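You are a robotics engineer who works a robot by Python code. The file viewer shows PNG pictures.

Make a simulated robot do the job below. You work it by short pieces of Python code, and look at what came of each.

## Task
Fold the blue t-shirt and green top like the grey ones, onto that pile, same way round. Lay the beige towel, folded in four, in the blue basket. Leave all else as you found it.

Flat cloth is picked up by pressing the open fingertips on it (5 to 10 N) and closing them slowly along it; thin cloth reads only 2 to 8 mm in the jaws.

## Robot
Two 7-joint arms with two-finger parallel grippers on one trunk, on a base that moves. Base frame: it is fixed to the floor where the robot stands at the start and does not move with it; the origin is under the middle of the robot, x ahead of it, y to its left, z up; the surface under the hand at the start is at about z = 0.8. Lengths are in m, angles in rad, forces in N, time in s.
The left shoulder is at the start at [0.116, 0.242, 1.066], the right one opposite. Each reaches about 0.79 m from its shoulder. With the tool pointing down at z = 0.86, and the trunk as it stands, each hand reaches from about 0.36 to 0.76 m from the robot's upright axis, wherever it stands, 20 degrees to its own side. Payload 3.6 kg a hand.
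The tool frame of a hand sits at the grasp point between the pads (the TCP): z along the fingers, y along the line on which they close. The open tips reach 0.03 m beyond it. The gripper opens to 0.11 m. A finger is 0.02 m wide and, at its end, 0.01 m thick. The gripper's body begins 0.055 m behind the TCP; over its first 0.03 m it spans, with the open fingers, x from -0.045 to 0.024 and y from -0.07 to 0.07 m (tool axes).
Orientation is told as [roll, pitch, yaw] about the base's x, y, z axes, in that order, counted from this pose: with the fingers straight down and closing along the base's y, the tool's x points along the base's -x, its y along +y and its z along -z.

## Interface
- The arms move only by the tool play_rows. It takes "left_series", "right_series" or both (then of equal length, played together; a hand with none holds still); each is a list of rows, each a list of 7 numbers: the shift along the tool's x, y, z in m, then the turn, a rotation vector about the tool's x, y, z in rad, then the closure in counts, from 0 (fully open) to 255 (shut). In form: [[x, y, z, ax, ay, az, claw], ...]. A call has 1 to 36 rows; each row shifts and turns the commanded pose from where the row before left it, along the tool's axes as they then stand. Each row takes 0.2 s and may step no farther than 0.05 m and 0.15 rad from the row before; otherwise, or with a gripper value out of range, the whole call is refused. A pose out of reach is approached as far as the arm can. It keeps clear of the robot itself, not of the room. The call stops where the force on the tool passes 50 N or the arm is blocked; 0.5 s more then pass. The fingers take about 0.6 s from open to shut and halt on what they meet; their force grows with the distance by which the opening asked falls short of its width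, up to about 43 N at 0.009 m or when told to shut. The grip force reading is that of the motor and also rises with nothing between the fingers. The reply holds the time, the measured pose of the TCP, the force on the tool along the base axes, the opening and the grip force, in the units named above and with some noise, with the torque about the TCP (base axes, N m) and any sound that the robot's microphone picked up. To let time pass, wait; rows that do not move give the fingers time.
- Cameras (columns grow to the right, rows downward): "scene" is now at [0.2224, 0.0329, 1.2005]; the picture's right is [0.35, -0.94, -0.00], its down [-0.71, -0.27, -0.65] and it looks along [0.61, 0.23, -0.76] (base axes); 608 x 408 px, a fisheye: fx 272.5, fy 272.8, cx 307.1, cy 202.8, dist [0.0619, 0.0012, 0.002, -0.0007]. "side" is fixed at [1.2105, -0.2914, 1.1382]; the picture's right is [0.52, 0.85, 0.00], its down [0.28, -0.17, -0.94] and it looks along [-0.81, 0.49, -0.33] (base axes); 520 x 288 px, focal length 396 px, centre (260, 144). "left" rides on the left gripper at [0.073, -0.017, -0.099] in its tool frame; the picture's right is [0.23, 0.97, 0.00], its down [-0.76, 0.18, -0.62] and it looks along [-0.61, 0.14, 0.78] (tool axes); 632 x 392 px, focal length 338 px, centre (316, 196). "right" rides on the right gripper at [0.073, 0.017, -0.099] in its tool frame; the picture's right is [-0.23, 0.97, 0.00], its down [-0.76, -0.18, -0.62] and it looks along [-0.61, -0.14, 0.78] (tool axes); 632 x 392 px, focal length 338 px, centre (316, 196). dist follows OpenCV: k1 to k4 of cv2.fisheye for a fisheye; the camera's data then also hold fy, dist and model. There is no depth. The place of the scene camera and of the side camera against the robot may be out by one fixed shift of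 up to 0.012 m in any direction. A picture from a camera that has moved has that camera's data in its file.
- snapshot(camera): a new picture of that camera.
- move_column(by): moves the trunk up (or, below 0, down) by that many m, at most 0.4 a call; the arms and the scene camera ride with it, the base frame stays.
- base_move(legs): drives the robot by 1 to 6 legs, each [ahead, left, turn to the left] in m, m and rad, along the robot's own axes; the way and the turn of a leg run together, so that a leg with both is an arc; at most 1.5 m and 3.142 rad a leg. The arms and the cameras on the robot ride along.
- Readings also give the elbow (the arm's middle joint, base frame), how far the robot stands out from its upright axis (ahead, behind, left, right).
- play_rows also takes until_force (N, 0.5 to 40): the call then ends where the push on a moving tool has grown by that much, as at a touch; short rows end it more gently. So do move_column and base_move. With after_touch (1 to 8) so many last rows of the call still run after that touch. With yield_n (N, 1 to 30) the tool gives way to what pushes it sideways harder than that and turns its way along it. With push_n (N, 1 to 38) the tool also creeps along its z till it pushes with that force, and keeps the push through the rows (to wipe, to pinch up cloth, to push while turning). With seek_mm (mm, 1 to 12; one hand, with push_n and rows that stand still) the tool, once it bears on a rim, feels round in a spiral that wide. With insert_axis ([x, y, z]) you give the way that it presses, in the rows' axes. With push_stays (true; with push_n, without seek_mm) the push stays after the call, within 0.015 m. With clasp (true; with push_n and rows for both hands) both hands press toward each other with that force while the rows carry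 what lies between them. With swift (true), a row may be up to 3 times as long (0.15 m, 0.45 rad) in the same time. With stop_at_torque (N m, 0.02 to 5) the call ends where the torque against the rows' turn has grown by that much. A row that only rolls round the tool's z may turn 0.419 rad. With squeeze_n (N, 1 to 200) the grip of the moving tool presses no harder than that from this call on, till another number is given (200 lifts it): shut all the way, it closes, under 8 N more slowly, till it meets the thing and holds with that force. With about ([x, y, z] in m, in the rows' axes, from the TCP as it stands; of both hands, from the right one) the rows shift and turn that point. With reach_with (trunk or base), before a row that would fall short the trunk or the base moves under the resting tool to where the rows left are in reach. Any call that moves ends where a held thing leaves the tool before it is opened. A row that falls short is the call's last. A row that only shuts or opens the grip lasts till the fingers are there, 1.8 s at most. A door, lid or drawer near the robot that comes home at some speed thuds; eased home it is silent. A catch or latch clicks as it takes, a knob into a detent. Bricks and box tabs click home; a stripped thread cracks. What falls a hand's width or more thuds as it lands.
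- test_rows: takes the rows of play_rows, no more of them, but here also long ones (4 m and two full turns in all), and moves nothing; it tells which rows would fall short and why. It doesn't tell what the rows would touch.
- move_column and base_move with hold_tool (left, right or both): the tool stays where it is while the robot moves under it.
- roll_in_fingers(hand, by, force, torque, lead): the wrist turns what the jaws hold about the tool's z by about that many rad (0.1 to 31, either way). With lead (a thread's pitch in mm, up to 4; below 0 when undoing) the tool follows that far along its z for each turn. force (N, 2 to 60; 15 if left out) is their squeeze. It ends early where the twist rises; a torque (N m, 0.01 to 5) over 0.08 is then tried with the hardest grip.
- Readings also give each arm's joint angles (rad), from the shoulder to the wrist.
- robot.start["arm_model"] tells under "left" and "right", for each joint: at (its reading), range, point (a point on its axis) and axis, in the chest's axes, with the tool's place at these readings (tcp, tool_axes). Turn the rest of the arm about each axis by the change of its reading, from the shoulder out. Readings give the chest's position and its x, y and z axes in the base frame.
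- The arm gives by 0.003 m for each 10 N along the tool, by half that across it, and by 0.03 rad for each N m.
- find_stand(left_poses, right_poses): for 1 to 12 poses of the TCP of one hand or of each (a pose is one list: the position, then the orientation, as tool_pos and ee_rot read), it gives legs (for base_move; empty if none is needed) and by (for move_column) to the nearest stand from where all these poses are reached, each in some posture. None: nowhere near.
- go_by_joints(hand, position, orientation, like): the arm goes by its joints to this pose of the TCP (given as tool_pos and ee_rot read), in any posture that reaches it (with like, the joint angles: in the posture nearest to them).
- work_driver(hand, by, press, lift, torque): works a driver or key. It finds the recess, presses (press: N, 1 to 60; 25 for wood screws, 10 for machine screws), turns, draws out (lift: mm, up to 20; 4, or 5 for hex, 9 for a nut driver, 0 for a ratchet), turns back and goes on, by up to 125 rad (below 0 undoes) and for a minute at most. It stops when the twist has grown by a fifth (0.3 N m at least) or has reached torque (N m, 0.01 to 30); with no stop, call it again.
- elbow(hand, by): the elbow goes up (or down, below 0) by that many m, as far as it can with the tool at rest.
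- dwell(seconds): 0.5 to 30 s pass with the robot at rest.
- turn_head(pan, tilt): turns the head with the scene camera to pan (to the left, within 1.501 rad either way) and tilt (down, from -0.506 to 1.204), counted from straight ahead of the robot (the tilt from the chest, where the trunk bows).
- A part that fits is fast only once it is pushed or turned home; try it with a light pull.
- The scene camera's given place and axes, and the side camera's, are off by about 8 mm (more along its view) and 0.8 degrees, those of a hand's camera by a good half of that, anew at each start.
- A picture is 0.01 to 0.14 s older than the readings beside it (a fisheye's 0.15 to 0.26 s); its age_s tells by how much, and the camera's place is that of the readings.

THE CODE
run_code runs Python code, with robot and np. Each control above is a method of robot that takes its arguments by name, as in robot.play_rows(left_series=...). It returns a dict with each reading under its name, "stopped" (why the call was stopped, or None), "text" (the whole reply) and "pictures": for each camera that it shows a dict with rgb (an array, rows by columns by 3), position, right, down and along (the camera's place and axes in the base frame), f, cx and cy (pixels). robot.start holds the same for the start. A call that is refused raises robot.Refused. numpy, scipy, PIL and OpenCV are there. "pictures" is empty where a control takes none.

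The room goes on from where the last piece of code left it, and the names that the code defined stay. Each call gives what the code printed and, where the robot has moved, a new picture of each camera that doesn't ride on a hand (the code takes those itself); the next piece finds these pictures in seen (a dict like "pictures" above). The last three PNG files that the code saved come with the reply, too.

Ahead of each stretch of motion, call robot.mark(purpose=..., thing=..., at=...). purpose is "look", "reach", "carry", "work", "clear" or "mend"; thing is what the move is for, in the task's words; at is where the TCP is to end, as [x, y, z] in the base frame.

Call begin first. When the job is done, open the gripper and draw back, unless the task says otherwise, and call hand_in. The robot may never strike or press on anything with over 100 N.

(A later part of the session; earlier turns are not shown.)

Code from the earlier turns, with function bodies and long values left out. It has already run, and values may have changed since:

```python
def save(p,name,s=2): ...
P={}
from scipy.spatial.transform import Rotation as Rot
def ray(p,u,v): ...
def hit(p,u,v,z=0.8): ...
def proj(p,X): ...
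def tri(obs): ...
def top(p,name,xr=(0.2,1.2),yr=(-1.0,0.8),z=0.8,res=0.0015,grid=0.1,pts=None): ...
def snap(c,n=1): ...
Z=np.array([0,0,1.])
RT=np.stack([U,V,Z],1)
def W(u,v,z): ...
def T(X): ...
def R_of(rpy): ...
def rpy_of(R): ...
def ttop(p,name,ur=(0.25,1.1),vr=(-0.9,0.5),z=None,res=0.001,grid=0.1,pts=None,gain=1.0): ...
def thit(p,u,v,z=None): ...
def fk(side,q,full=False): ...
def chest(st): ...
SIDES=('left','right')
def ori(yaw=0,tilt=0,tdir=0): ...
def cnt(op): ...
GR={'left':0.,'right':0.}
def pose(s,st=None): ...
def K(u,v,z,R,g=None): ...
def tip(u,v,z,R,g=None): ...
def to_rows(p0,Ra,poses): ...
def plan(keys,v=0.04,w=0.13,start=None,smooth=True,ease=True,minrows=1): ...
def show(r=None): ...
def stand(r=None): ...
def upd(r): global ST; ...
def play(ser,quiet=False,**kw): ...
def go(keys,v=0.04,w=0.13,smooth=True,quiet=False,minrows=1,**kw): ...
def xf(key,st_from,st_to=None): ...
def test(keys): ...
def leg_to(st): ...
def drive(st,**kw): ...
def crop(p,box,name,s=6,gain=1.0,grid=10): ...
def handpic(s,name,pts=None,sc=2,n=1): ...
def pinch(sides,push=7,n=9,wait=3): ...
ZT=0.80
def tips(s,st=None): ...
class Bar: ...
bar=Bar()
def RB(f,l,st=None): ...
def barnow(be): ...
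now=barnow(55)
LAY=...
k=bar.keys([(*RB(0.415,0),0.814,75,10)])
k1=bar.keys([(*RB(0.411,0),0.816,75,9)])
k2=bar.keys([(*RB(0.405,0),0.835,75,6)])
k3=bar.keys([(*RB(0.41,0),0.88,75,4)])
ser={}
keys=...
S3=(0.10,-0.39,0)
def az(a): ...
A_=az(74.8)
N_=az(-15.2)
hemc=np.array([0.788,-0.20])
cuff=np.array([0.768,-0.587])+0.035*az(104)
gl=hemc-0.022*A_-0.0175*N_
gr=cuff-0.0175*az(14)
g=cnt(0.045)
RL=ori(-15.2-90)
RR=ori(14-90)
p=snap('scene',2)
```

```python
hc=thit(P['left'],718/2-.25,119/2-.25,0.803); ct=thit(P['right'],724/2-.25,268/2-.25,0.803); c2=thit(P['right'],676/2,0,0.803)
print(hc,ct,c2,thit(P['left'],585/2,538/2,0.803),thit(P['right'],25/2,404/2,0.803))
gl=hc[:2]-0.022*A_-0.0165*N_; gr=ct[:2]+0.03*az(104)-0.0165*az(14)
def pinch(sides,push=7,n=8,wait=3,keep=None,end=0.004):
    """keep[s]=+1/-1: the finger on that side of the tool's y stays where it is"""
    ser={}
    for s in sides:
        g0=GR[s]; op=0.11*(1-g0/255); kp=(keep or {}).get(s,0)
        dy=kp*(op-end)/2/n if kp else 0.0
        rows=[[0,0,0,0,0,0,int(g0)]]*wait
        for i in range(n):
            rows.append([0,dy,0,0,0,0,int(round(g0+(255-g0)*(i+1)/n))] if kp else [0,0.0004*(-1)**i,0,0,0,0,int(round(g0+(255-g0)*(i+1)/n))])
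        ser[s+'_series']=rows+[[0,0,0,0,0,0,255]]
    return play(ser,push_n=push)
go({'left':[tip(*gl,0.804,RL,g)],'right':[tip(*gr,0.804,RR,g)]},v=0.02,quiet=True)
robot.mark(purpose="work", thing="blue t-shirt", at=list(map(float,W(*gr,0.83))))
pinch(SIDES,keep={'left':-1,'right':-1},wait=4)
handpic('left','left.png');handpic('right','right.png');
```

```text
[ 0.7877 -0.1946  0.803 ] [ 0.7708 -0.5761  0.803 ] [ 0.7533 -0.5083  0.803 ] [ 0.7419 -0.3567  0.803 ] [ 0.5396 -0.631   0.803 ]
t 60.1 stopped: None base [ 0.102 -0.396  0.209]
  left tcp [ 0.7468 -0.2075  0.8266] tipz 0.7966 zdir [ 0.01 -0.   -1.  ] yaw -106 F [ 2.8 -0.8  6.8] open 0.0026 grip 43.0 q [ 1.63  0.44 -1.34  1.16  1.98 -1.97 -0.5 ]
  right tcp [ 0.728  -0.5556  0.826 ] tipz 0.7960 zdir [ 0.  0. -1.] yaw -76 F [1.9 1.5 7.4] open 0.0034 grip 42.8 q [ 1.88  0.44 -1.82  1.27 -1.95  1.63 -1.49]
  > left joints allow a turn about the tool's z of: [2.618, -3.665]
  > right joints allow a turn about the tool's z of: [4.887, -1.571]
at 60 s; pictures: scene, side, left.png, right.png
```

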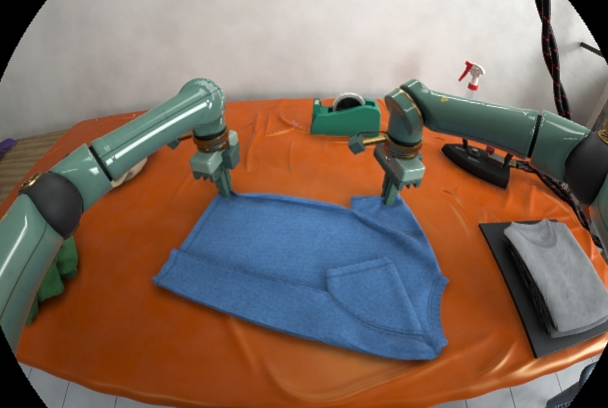

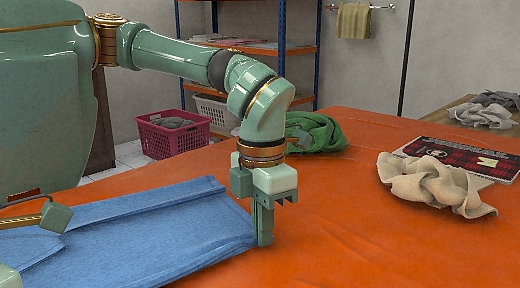

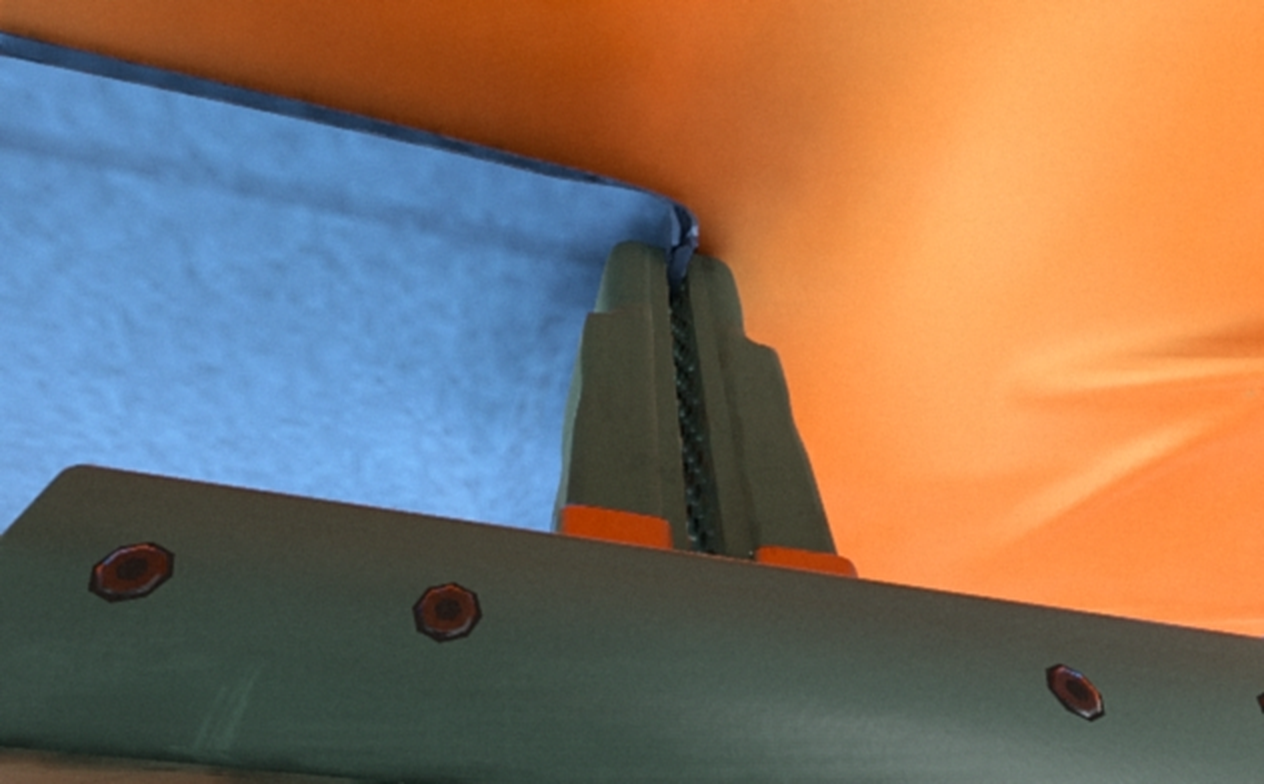

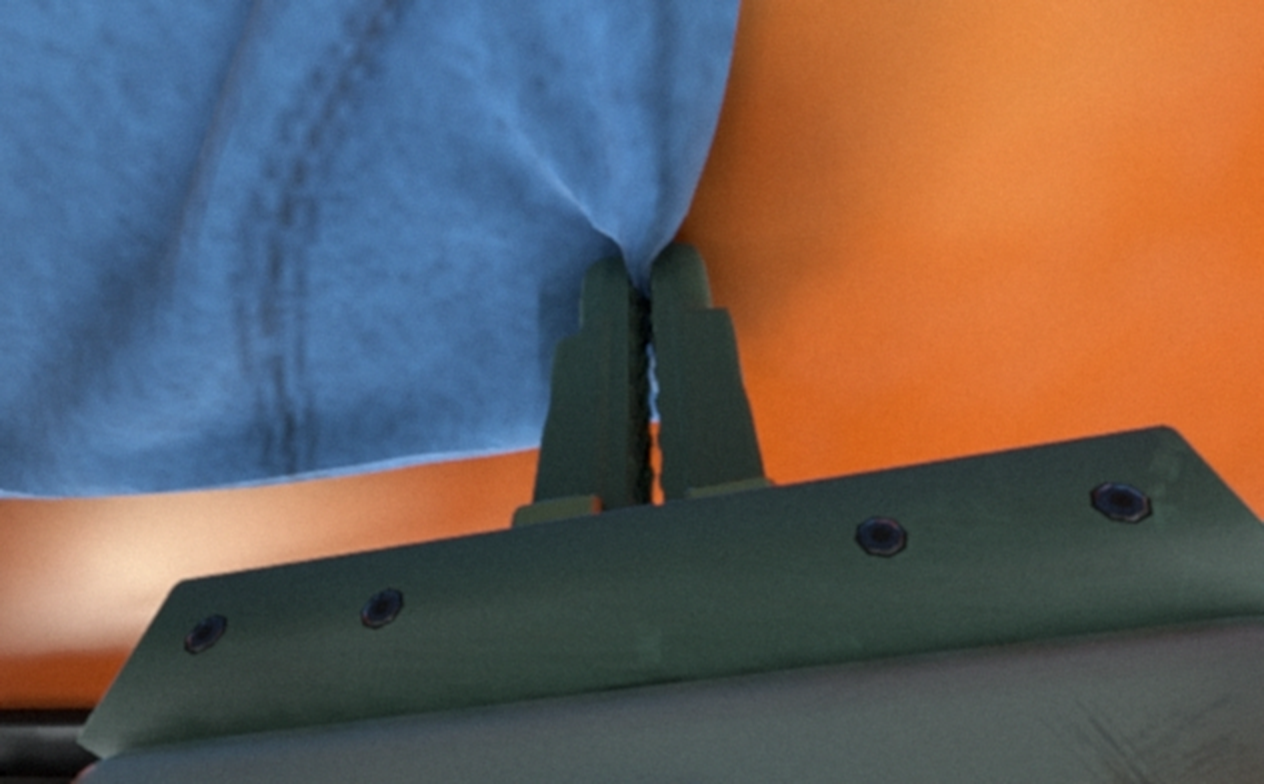

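```python
def fold_keys(s,p0,nvec,nf,zend,k=0.7,extra=0.0,dyaw=0.0,tilt_end=0.0,n=10,hmin=0.0,R_start=None):
    """carry the tips from p0 to their mirror image about the line x.n = nf"""
    r=p0[:2]@nvec-nf; Ra=pose(s)[1] if R_start is None else R_start; out=[]
    ax=RT@np.array([nvec[1],-nvec[0],0])
    for i in range(1,n+1):
        ph=np.pi*i/n; f=(1-np.cos(ph))/2
        xy=p0[:2]-nvec*(2*r+extra)*f
        z=p0[2]+max(k*abs(r),hmin)*np.sin(ph)+(zend-p0[2])*i/n
        R=Rot.from_rotvec(ax*np.radians(tilt_end)*i/n).as_matrix()@Rot.from_euler('z',dyaw*i/n,degrees=True).as_matrix()@Ra
        out.append(tip(*xy,z,R))
    return out
nf=0.731
keys={'left':fold_keys('left',tips('left'),N_,nf,0.816,k=0.75,tilt_end=25,extra=0.002),
      'right':fold_keys('right',tips('right'),N_,nf,0.822,k=0.75,extra=0.008,dyaw=-58,tilt_end=10)}
test(keys)
robot.mark(purpose="work", thing="blue t-shirt", at=list(map(float,keys['right'][-1][0])))
go(keys,v=0.022,w=0.1)
p=snap('scene'); ttop(p,'t1.png',ur=(0.3,0.95),vr=(-0.8,0.05),res=0.0008); handpic('left','left.png');handpic('right','right.png');
```

```text
every row is in reach
t 63.9 stopped: None base [ 0.102 -0.396  0.209]
  left tcp [ 0.6469 -0.18    0.8401] tipz 0.8129 zdir [ 0.41 -0.11 -0.91] yaw -105 F [-0.   0.4  0.4] open 0.0026 grip 43.0 q [ 1.43  0.93 -1.25  2.07  1.52 -1.63 -0.25]
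  right tcp [ 0.4876 -0.4909  0.8491] tipz 0.8196 zdir [ 0.17 -0.05 -0.98] yaw -134 F [0.2 0.7 0.2] open 0.0032 grip 42.4 q [ 1.87  0.52 -1.72  2.35 -2.4   1.88  0.44]
  > left joints allow a turn about the tool's z of: [2.618, -3.142]
  > right joints allow a turn about the tool's z of: [2.967, -3.84]
at 65 s; pictures: scene, side, t1.png, left.png, right.png
```

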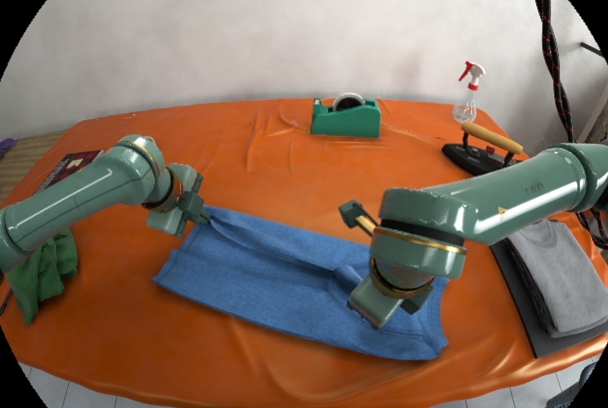

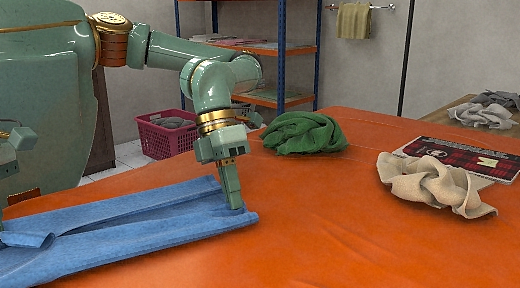

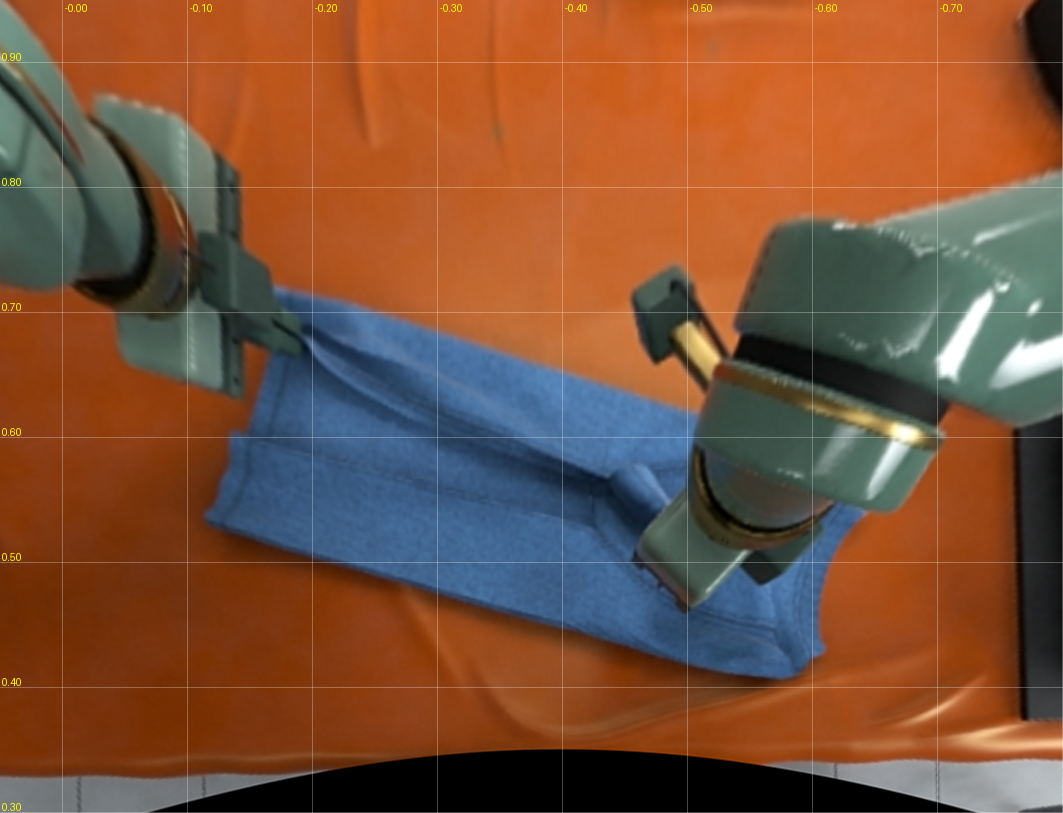

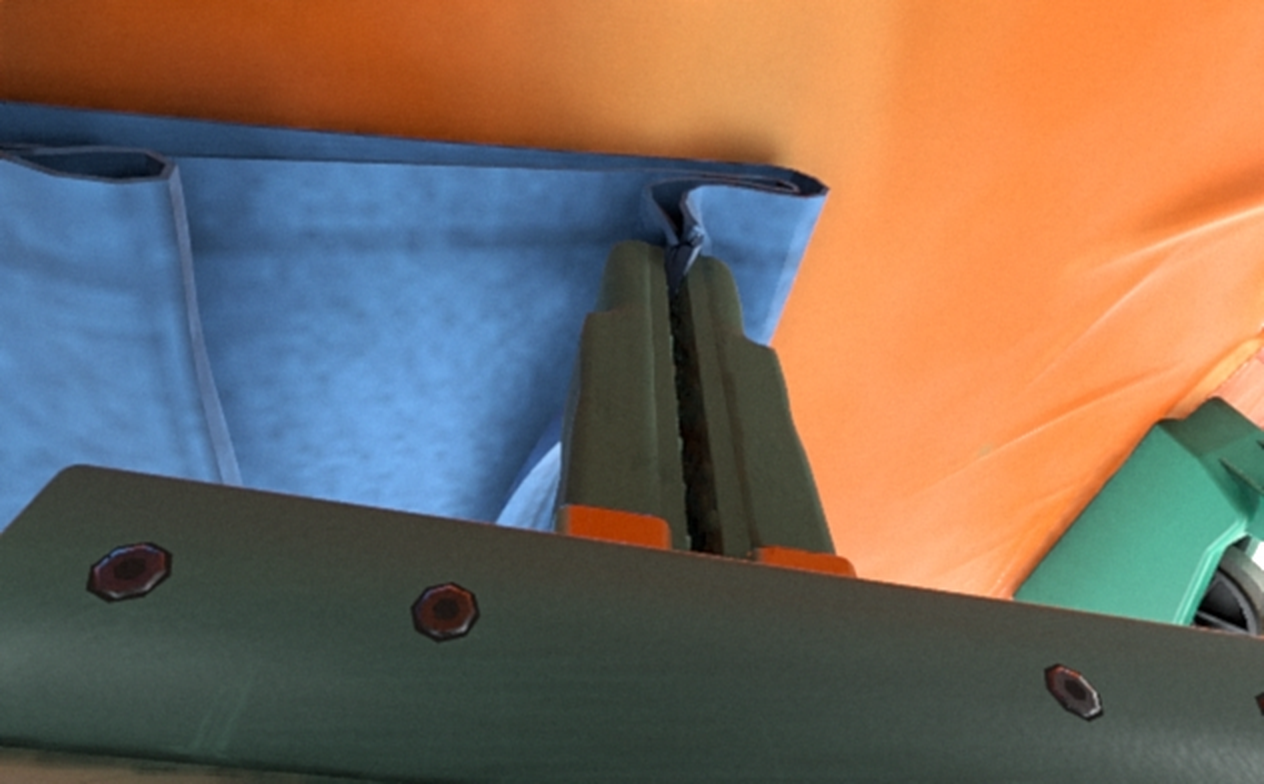

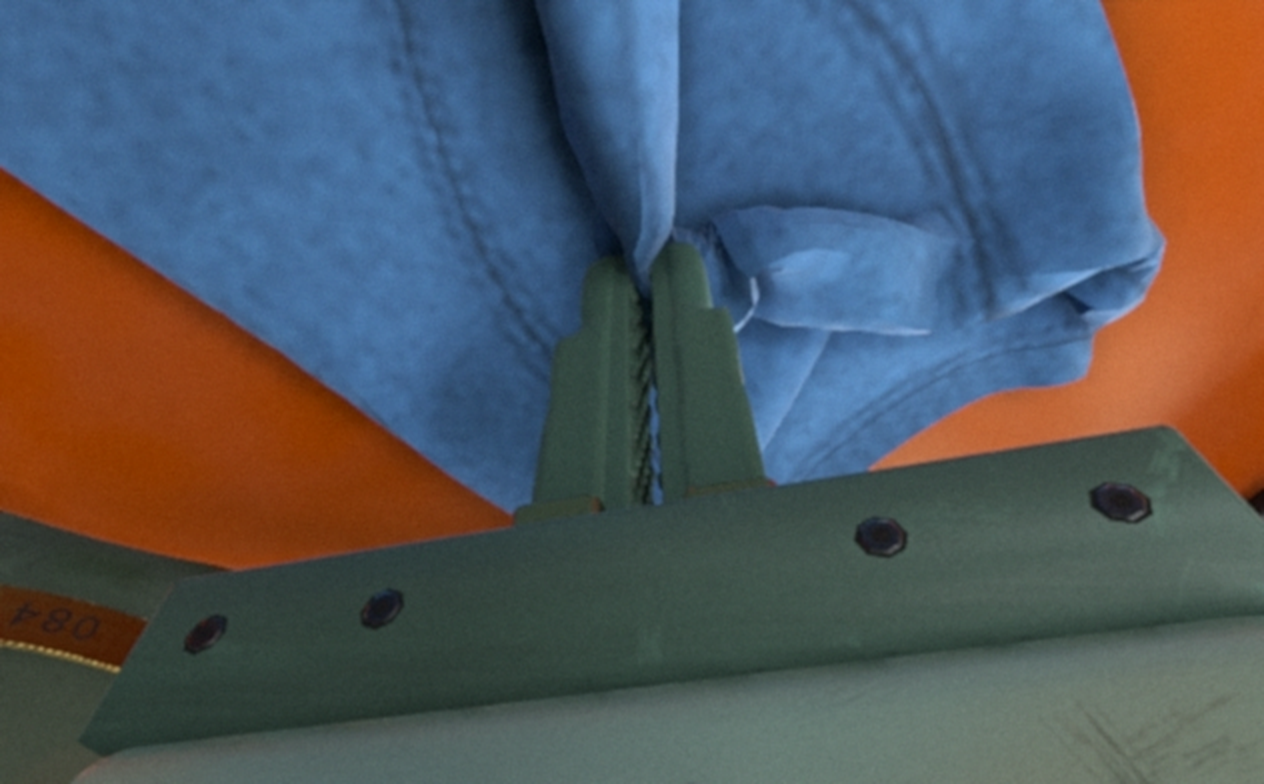

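```python
c=thit(P['left'],828/2,192/2,0.806); print(c,c[:2]@N_); c=thit(P['right'],1165/2,240/2,0.808); print(c,c[:2]@N_)
c=thit(P['right'],0,168/2,0.806); print(c,c[:2]@N_)
def seq(spec,**kw):
    """spec[s]: list of keys, one per row"""
    ser={s+'_series':to_rows(*pose(s),spec[s]) for s in spec}; return play(ser,**kw)
robot.mark(purpose="clear", thing="blue t-shirt", at=list(map(float,W(0.45,-0.50,0.90))))
spec={}
for s in SIDES:
    t0=tips(s); R=pose(s)[1]; d=np.r_[-N_,0] if s=='left' else np.r_[-az(-35),0]
    spec[s]=[tip(*(t0+d*a+Z*b),R,cnt(o)) for a,b,o in [(0.001,0.001,0.014),(0.003,0.003,0.02),(0.008,0.005,0.02),(0.018,0.006,0.02),(0.030,0.007,0.02),(0.042,0.010,0.02),(0.050,0.022,0.02),(0.052,0.045,0.025),(0.05,0.075,0.03)]]
seq(spec)
p=snap('scene'); handpic('left','left.png');handpic('right','right.png');
```

```text
[ 0.7143 -0.1759  0.806 ] 0.7354798205984089
[ 0.569  -0.6076  0.808 ] 0.7084177617185279
[ 0.4501 -0.3745  0.806 ] 0.5325702210666147
t 67.7 stopped: None base [ 0.102 -0.396  0.209]
  left tcp [ 0.5985 -0.1678  0.9133] tipz 0.8861 zdir [ 0.41 -0.11 -0.91] yaw -105 F [0.  0.6 0.2] open 0.0298 grip 0.1 q [ 1.59  1.06 -1.21  2.28  1.78 -1.8  -0.1 ]
  right tcp [ 0.4468 -0.4626  0.924 ] tipz 0.8944 zdir [ 0.16 -0.05 -0.99] yaw -134 F [0.5 0.9 0. ] open 0.0306 grip 0.1 q [ 1.99  0.39 -1.51  2.4  -2.2   2.04  0.53]
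  > left joints allow a turn about the tool's z of: [2.967, -3.142]
  > right joints allow a turn about the tool's z of: [2.967, -3.665]
at 68 s; pictures: scene, side, left.png, right.png
```

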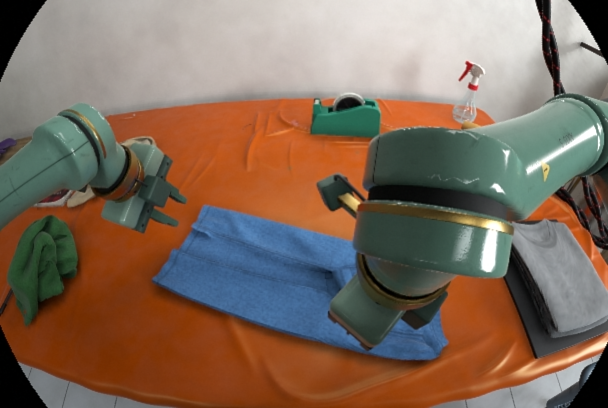

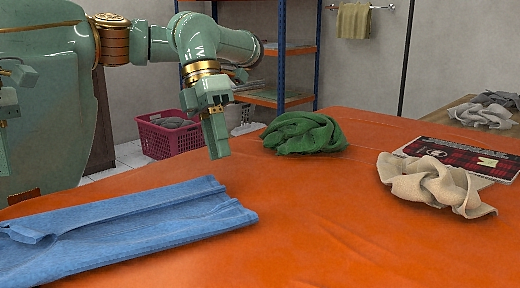

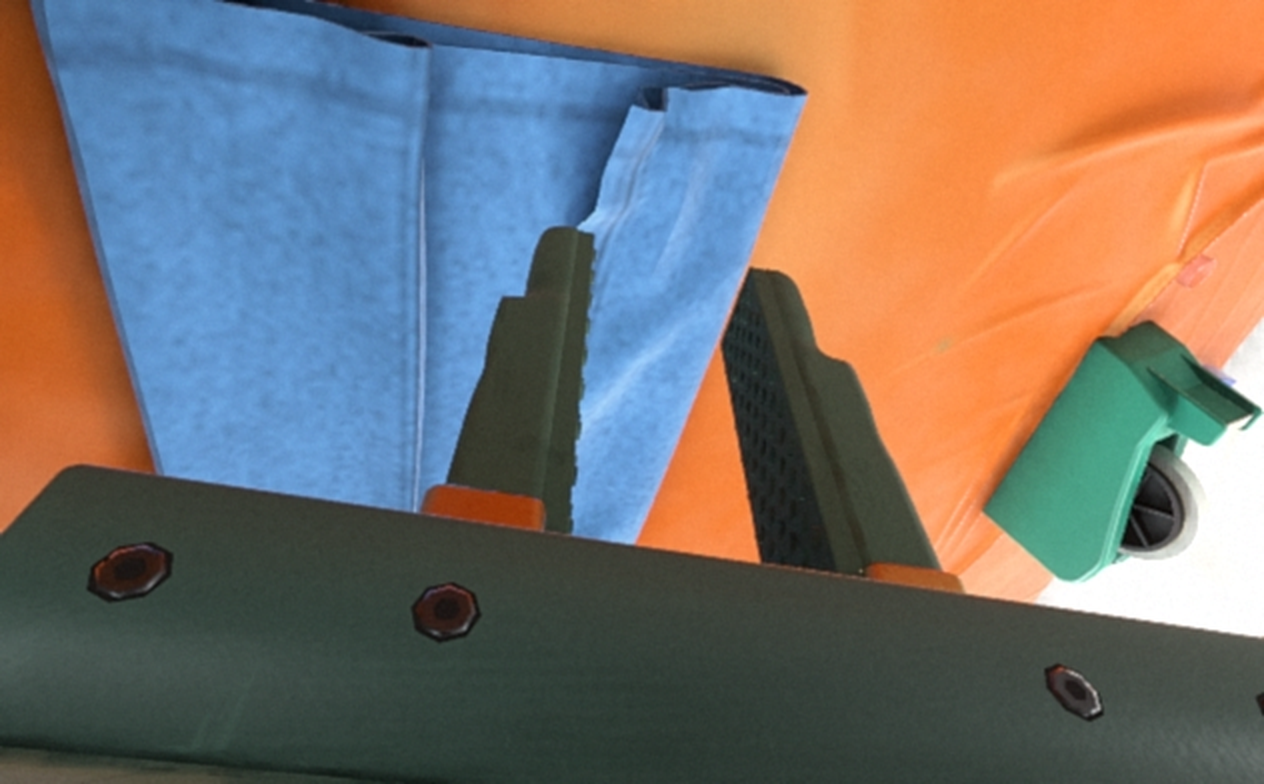

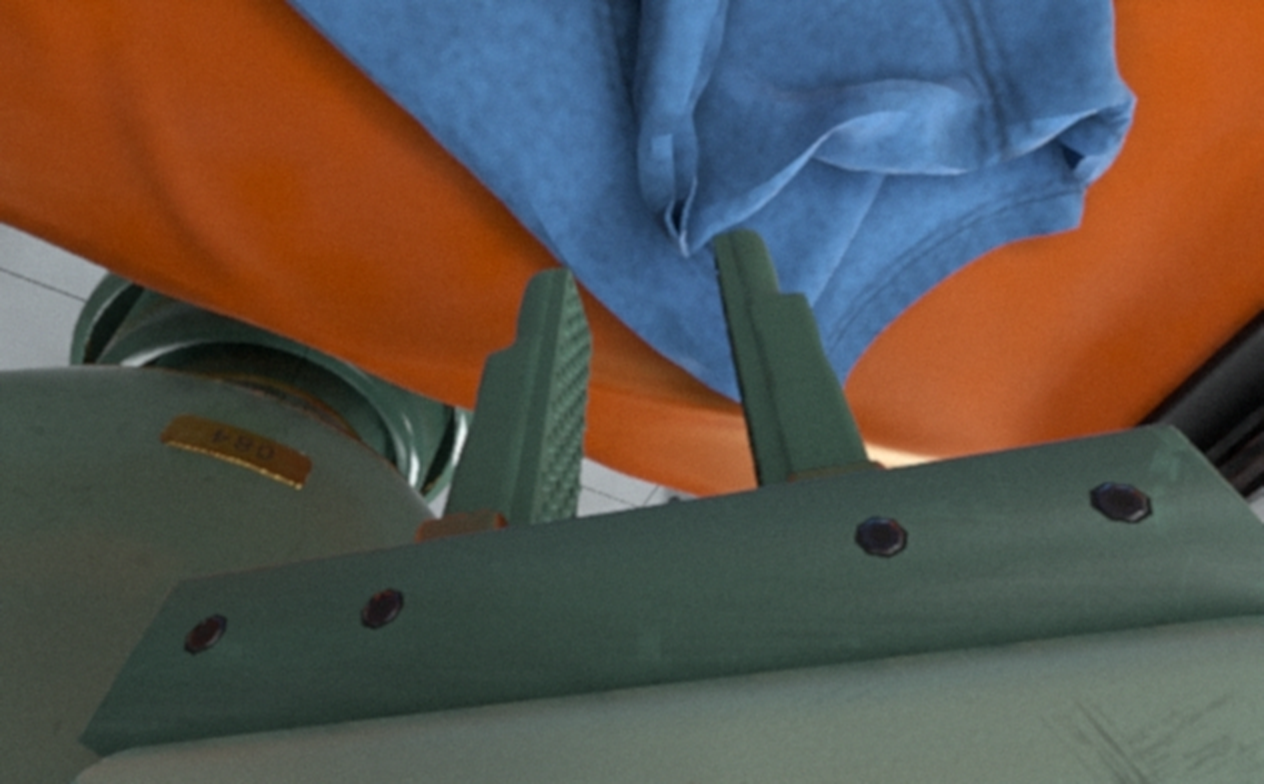

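```python
SA=(0.075,-0.36,20); SB=(0.02,-0.563,20)
g=cnt(0.04)
RL=ori(-15.2); RR=ori(-195.2)
gl=np.array([0.545,-0.135]); gr=np.array([0.688,-0.182])
kk={'left':[xf(tip(*gl,0.90,RL,g),SA),xf(tip(*gl,0.80,RL,g),SA),xf(tip(*(gl-0.12*A_),0.92,RL,g),SA),xf(tip(*(gl-0.46*A_),0.84,RL,g),SB)],
    'right':[xf(tip(*gr,0.90,RR,g),SA),xf(tip(*gr,0.80,RR,g),SA),xf(tip(*(gr-0.12*A_),0.92,RR,g),SA),xf(tip(*(gr-0.46*A_),0.84,RR,g),SB)]}
r=test(kk)
```

```text
every row is in reach
at 68 s; pictures: scene, side
```

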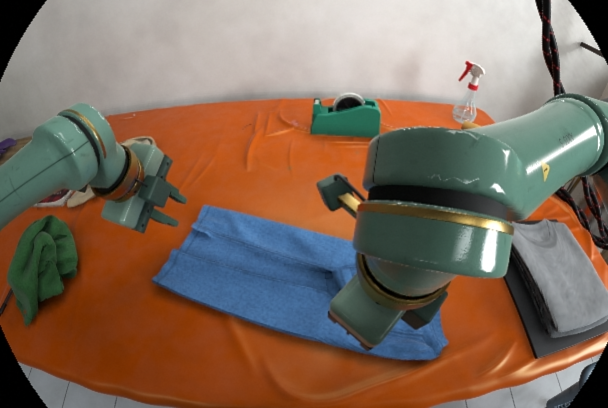

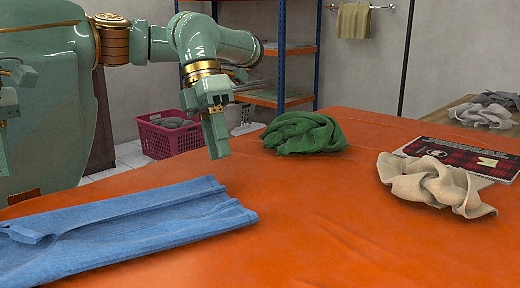

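```python
robot.mark(purpose="reach", thing="blue t-shirt", at=list(map(float,W(*gr,0.83))))
go({'left':[kk['left'][0]],'right':[kk['right'][0]]},v=0.045,w=0.14,quiet=True)
drive(SA)
p=snap('scene',2); P['b3']=p; ttop(p,'t1.png',ur=(0.3,0.95),vr=(-0.8,0.05),res=0.0007); handpic('left','left.png',[(*gl,ZT)]);handpic('right','right.png',[(*gr,ZT)]);
```

```text
t 72.1 stopped: None base [ 0.072 -0.362 20.607]
  left tcp [ 0.5407 -0.1255  0.9305] tipz 0.9005 zdir [ 0.  0. -1.] yaw -15 F [-0.5  0.2  0.2] open 0.0387 grip 0.2 q [ 2.01  0.35 -1.61  1.66  2.34 -1.92  1.31]
  right tcp [ 0.6844 -0.1705  0.9303] tipz 0.9003 zdir [ 0. -0. -1.] yaw 166 F [0.  0.5 0.1] open 0.0396 grip 0.1 q [ 1.92  0.1  -1.51  0.96 -2.25  2.05  0.79]
at 72 s; pictures: scene, side, t1.png, left.png, right.png
```

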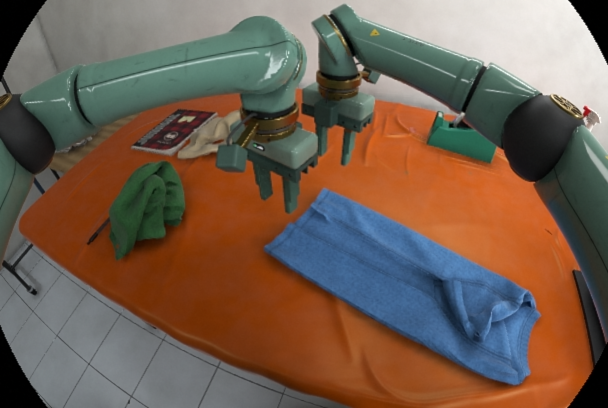

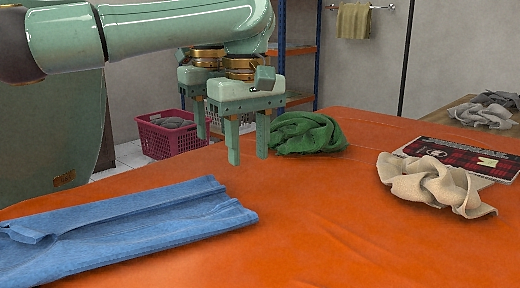

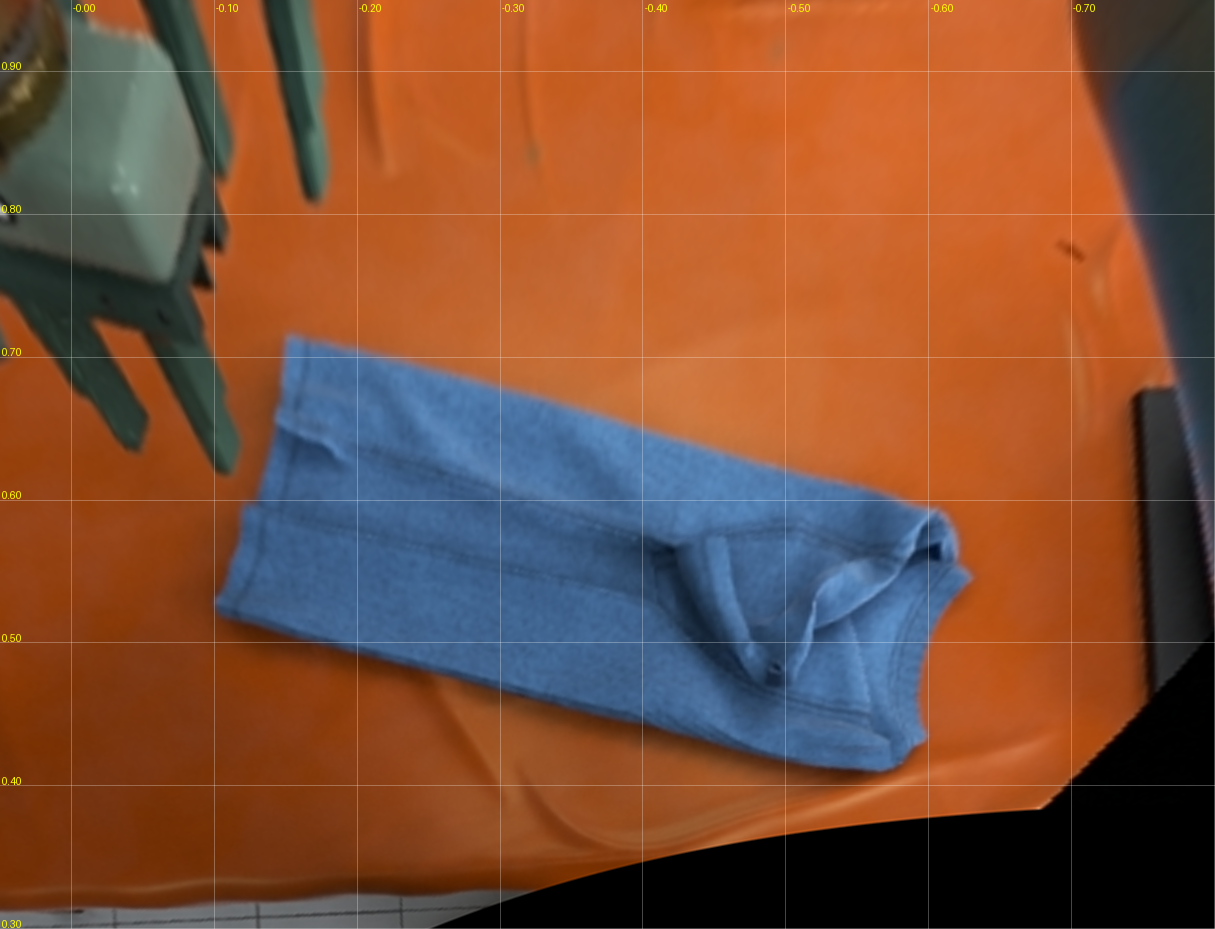

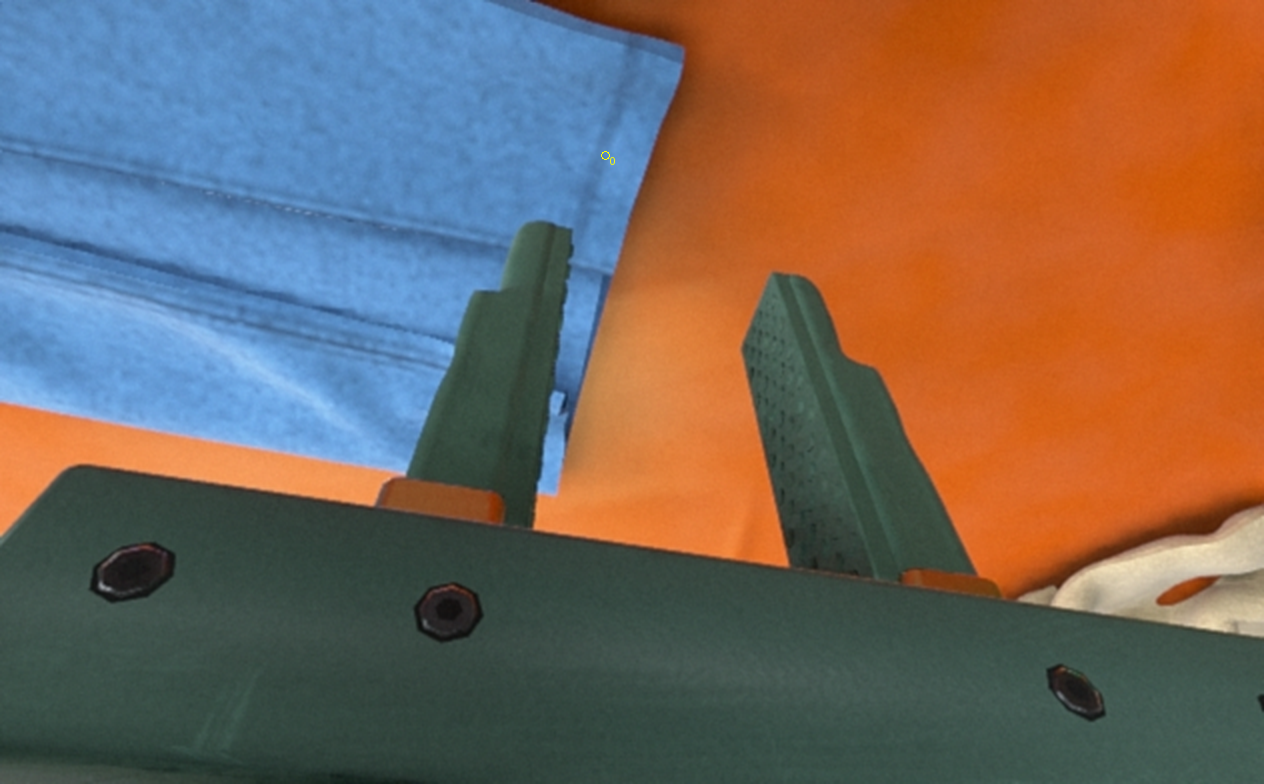

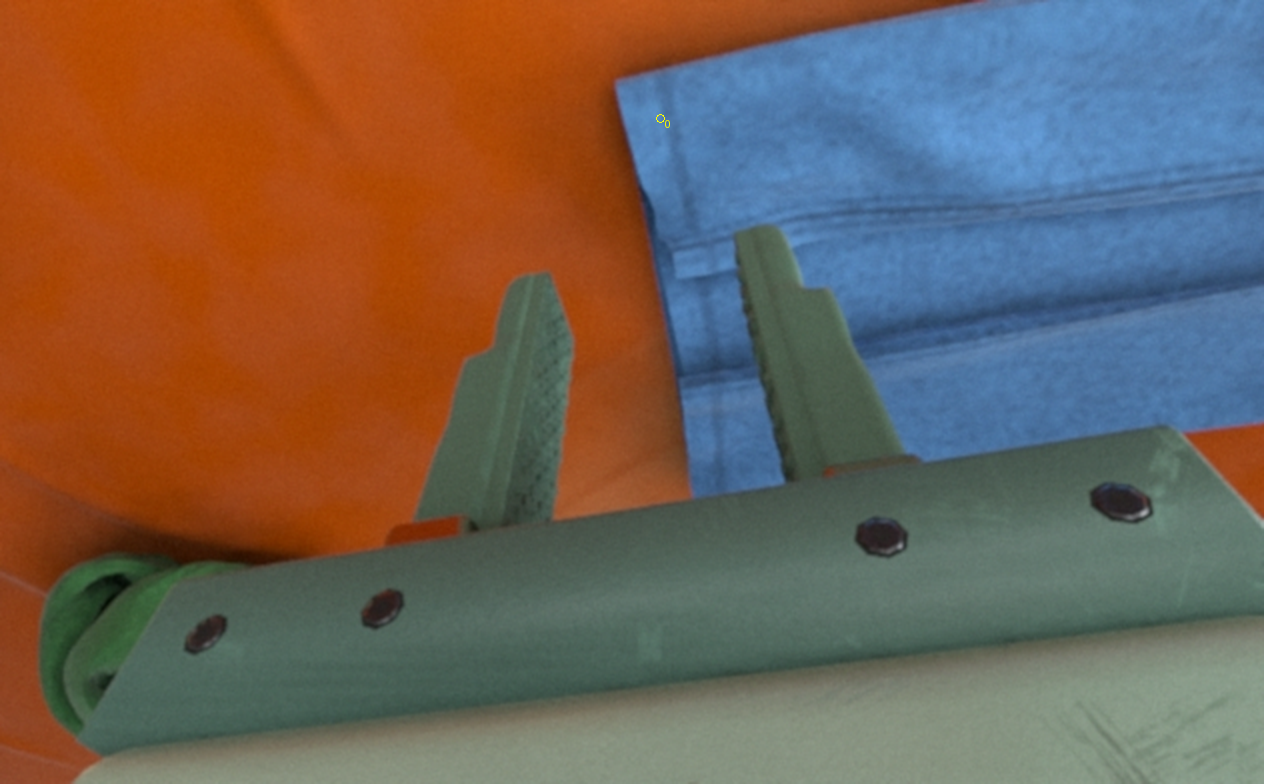

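```python
def hp(s,x,y,z=0.803): return thit(P[s],x/2-.25,y/2-.25,z)
print('L near corner',hp('left',686,47,0.81),'edge',hp('left',610,280),hp('left',640,190,0.806),'far',hp('left',558,494,0.806))
print('R far corner',hp('right',616,80,0.806),'edge',hp('right',640,185),hp('right',680,390),'crease',hp('right',970,2,0.806))
for nm,uv in dict(nearhem=(264,247),farhem=(324,188)).items(): print(nm,thit(P['b3'],*uv,0.806))
```

```text
L near corner [ 0.5104 -0.1091  0.81  ] edge [ 0.5913 -0.1352  0.803 ] [ 0.5552 -0.1233  0.806 ] far [ 0.7049 -0.1651  0.806 ]
R far corner [ 0.706  -0.1754  0.806 ] edge [ 0.6719 -0.1665  0.803 ] [ 0.5842 -0.1411  0.803 ] crease [ 0.6777 -0.2765  0.806 ]
nearhem [ 0.5226 -0.1034  0.806 ]
farhem [ 0.7078 -0.1545  0.806 ]
at 72 s; pictures: none, as the robot has not moved
```

```python
A_=az(75.3); N_=az(-14.7)
RL=ori(-16.5); RR=ori(-196)
gl=np.array([0.537,-0.118])-0.0145*A_; gr=np.array([0.682,-0.169])-0.0145*A_
go({'left':[tip(*gl,0.85,RL,g),tip(*gl,0.812,RL,g)],'right':[tip(*gr,0.85,RR,g),tip(*gr,0.809,RR,g)]},v=0.025,quiet=True)
robot.mark(purpose="work", thing="blue t-shirt", at=list(map(float,W(*gr,0.83))))
pinch(SIDES,keep={'left':-1,'right':1},wait=5)
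handpic('left','left.png');handpic('right','right.png');
```

```text
t 76.6 stopped: None base [ 0.073 -0.362 20.607]
  left tcp [ 0.5291 -0.1501  0.8294] tipz 0.7994 zdir [ 0. -0. -1.] yaw -16 F [0.6 2.4 6. ] open 0.0044 grip 4.7 q [ 1.8   0.31 -1.66  1.71  2.06 -1.77  1.3 ]
  right tcp [ 0.6735 -0.201   0.8275] tipz 0.7975 zdir [ 0.  0. -1.] yaw 164 F [1.2 2.9 8.7] open 0.0068 grip 7.5 q [ 1.71  0.23 -1.5   1.18 -2.31  1.88  0.99]
  > left joints allow a turn about the tool's z of: [4.712, -2.443]
  > right joints allow a turn about the tool's z of: [2.269, -4.014]
at 77 s; pictures: scene, side, left.png, right.png
```

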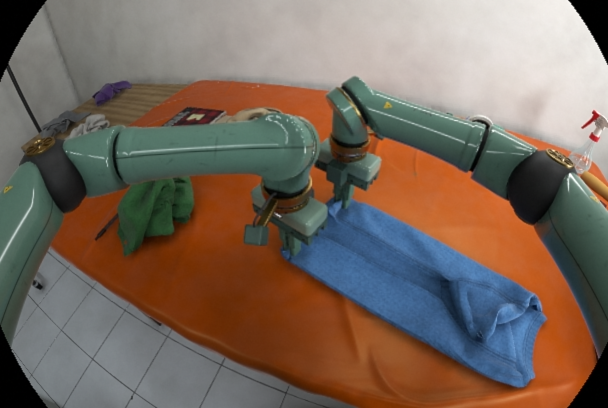

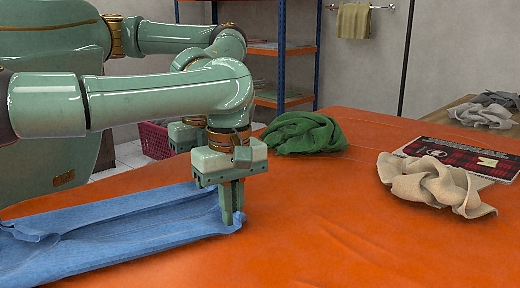

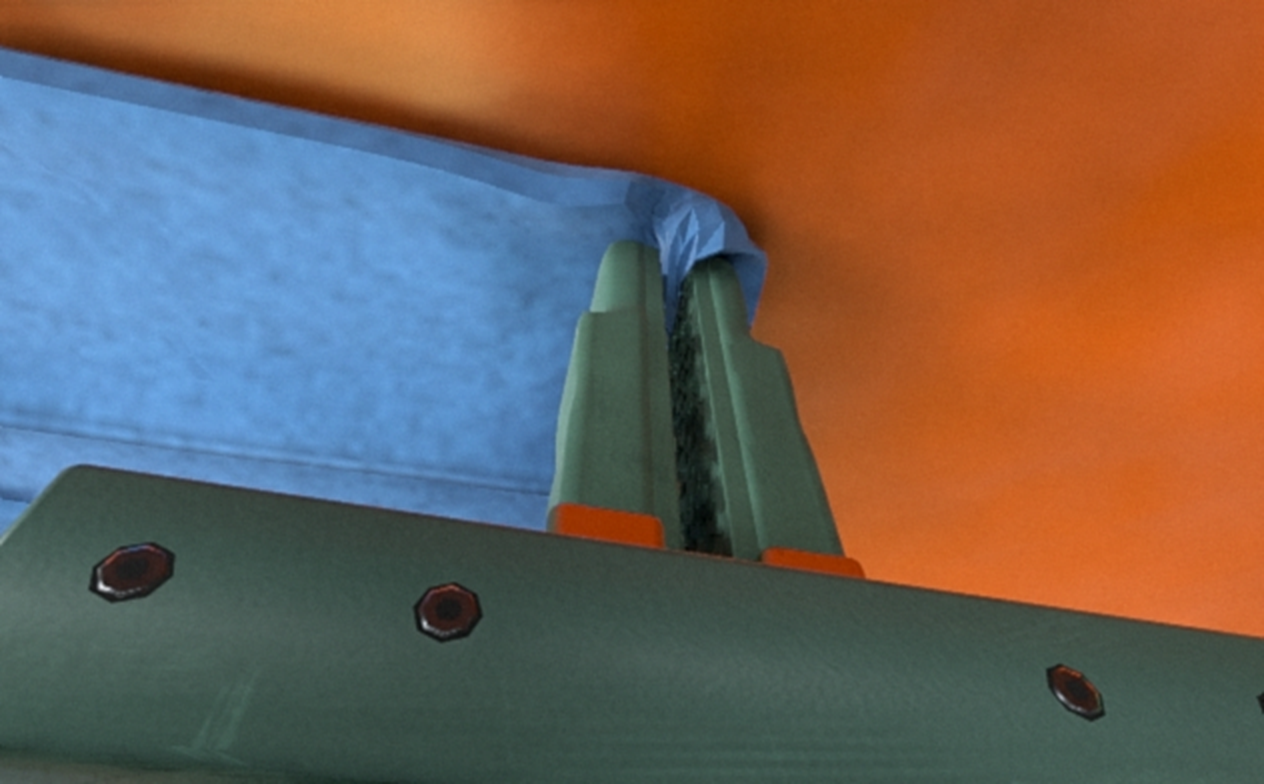

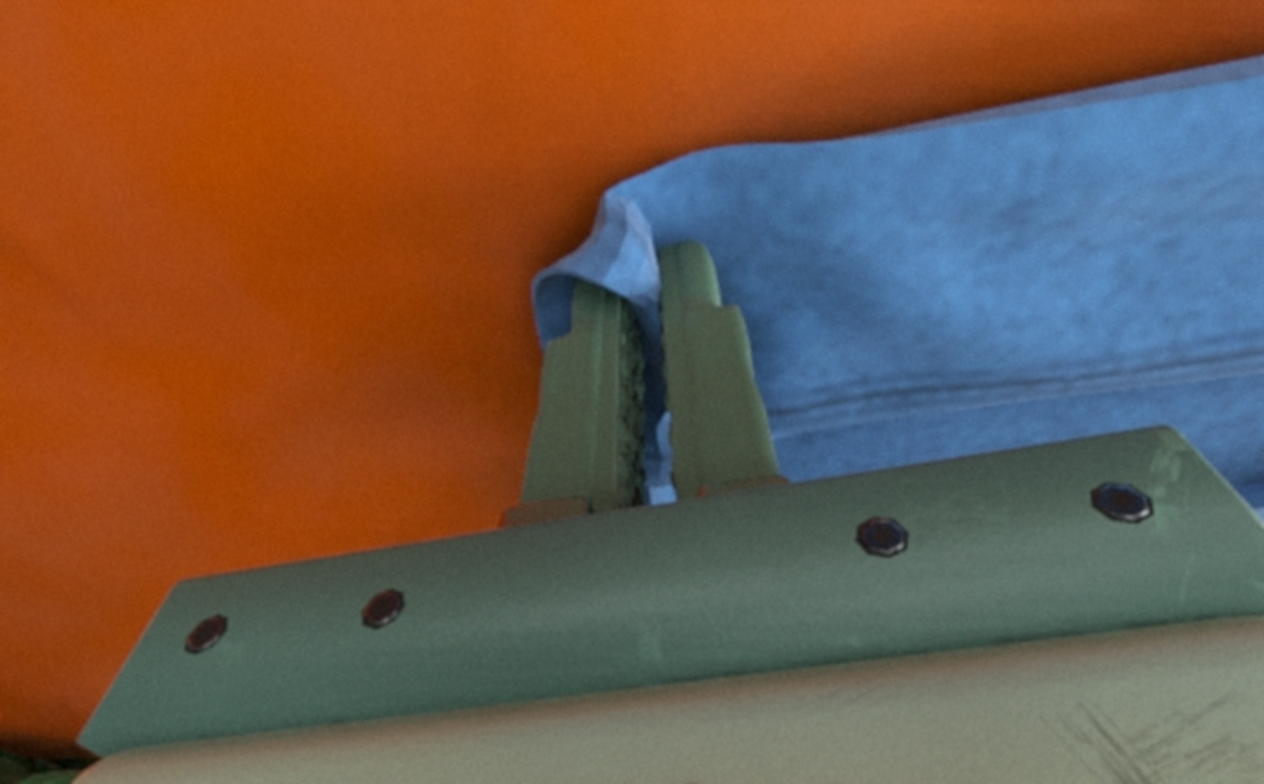

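```python
H0={s:tips(s) for s in SIDES}; HR={s:pose(s)[1] for s in SIDES}
def lean(R,deg,tdir):
    a=np.radians(tdir); return Rot.from_rotvec(RT@np.array([np.sin(a),-np.cos(a),0])*np.radians(deg)).as_matrix()@R
keys={s:[tip(*(H0[s][:2]-A_*a),H0[s][2]+h,lean(HR[s],t,75.3),255) for a,h,t in [(0.002,0.012,0),(0.012,0.05,1),(0.05,0.11,5),(0.105,0.145,10)]] for s in SIDES}
test(keys)
robot.mark(purpose="work", thing="blue t-shirt", at=list(map(float,keys['right'][-1][0])))
go(keys,v=0.022,w=0.1)
handpic('left','left.png');handpic('right','right.png'); save(snap('side'),'side.png')
```

```text
every row is in reach
t 79.0 stopped: None base [ 0.073 -0.362 20.607]
  left tcp [ 0.5014 -0.2575  0.9707] tipz 0.9411 zdir [ 0.04  0.16 -0.99] yaw -16 F [0.  0.  0.1] open 0.0026 grip 43.1 q [ 2.25 -0.03 -1.68  1.64  2.5  -1.92  1.6 ]
  right tcp [ 0.6469 -0.309   0.9693] tipz 0.9397 zdir [ 0.04  0.16 -0.99] yaw 164 F [-0.3  0.6  0. ] open 0.004 grip 42.6 q [ 1.89  0.68 -1.35  1.74 -2.18  2.02  1.04]
  > left joints allow a turn about the tool's z of: [5.236, -1.92]
  > right joints allow a turn about the tool's z of: [2.269, -4.189]
at 80 s; pictures: scene, side, left.png, right.png, side.png
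```

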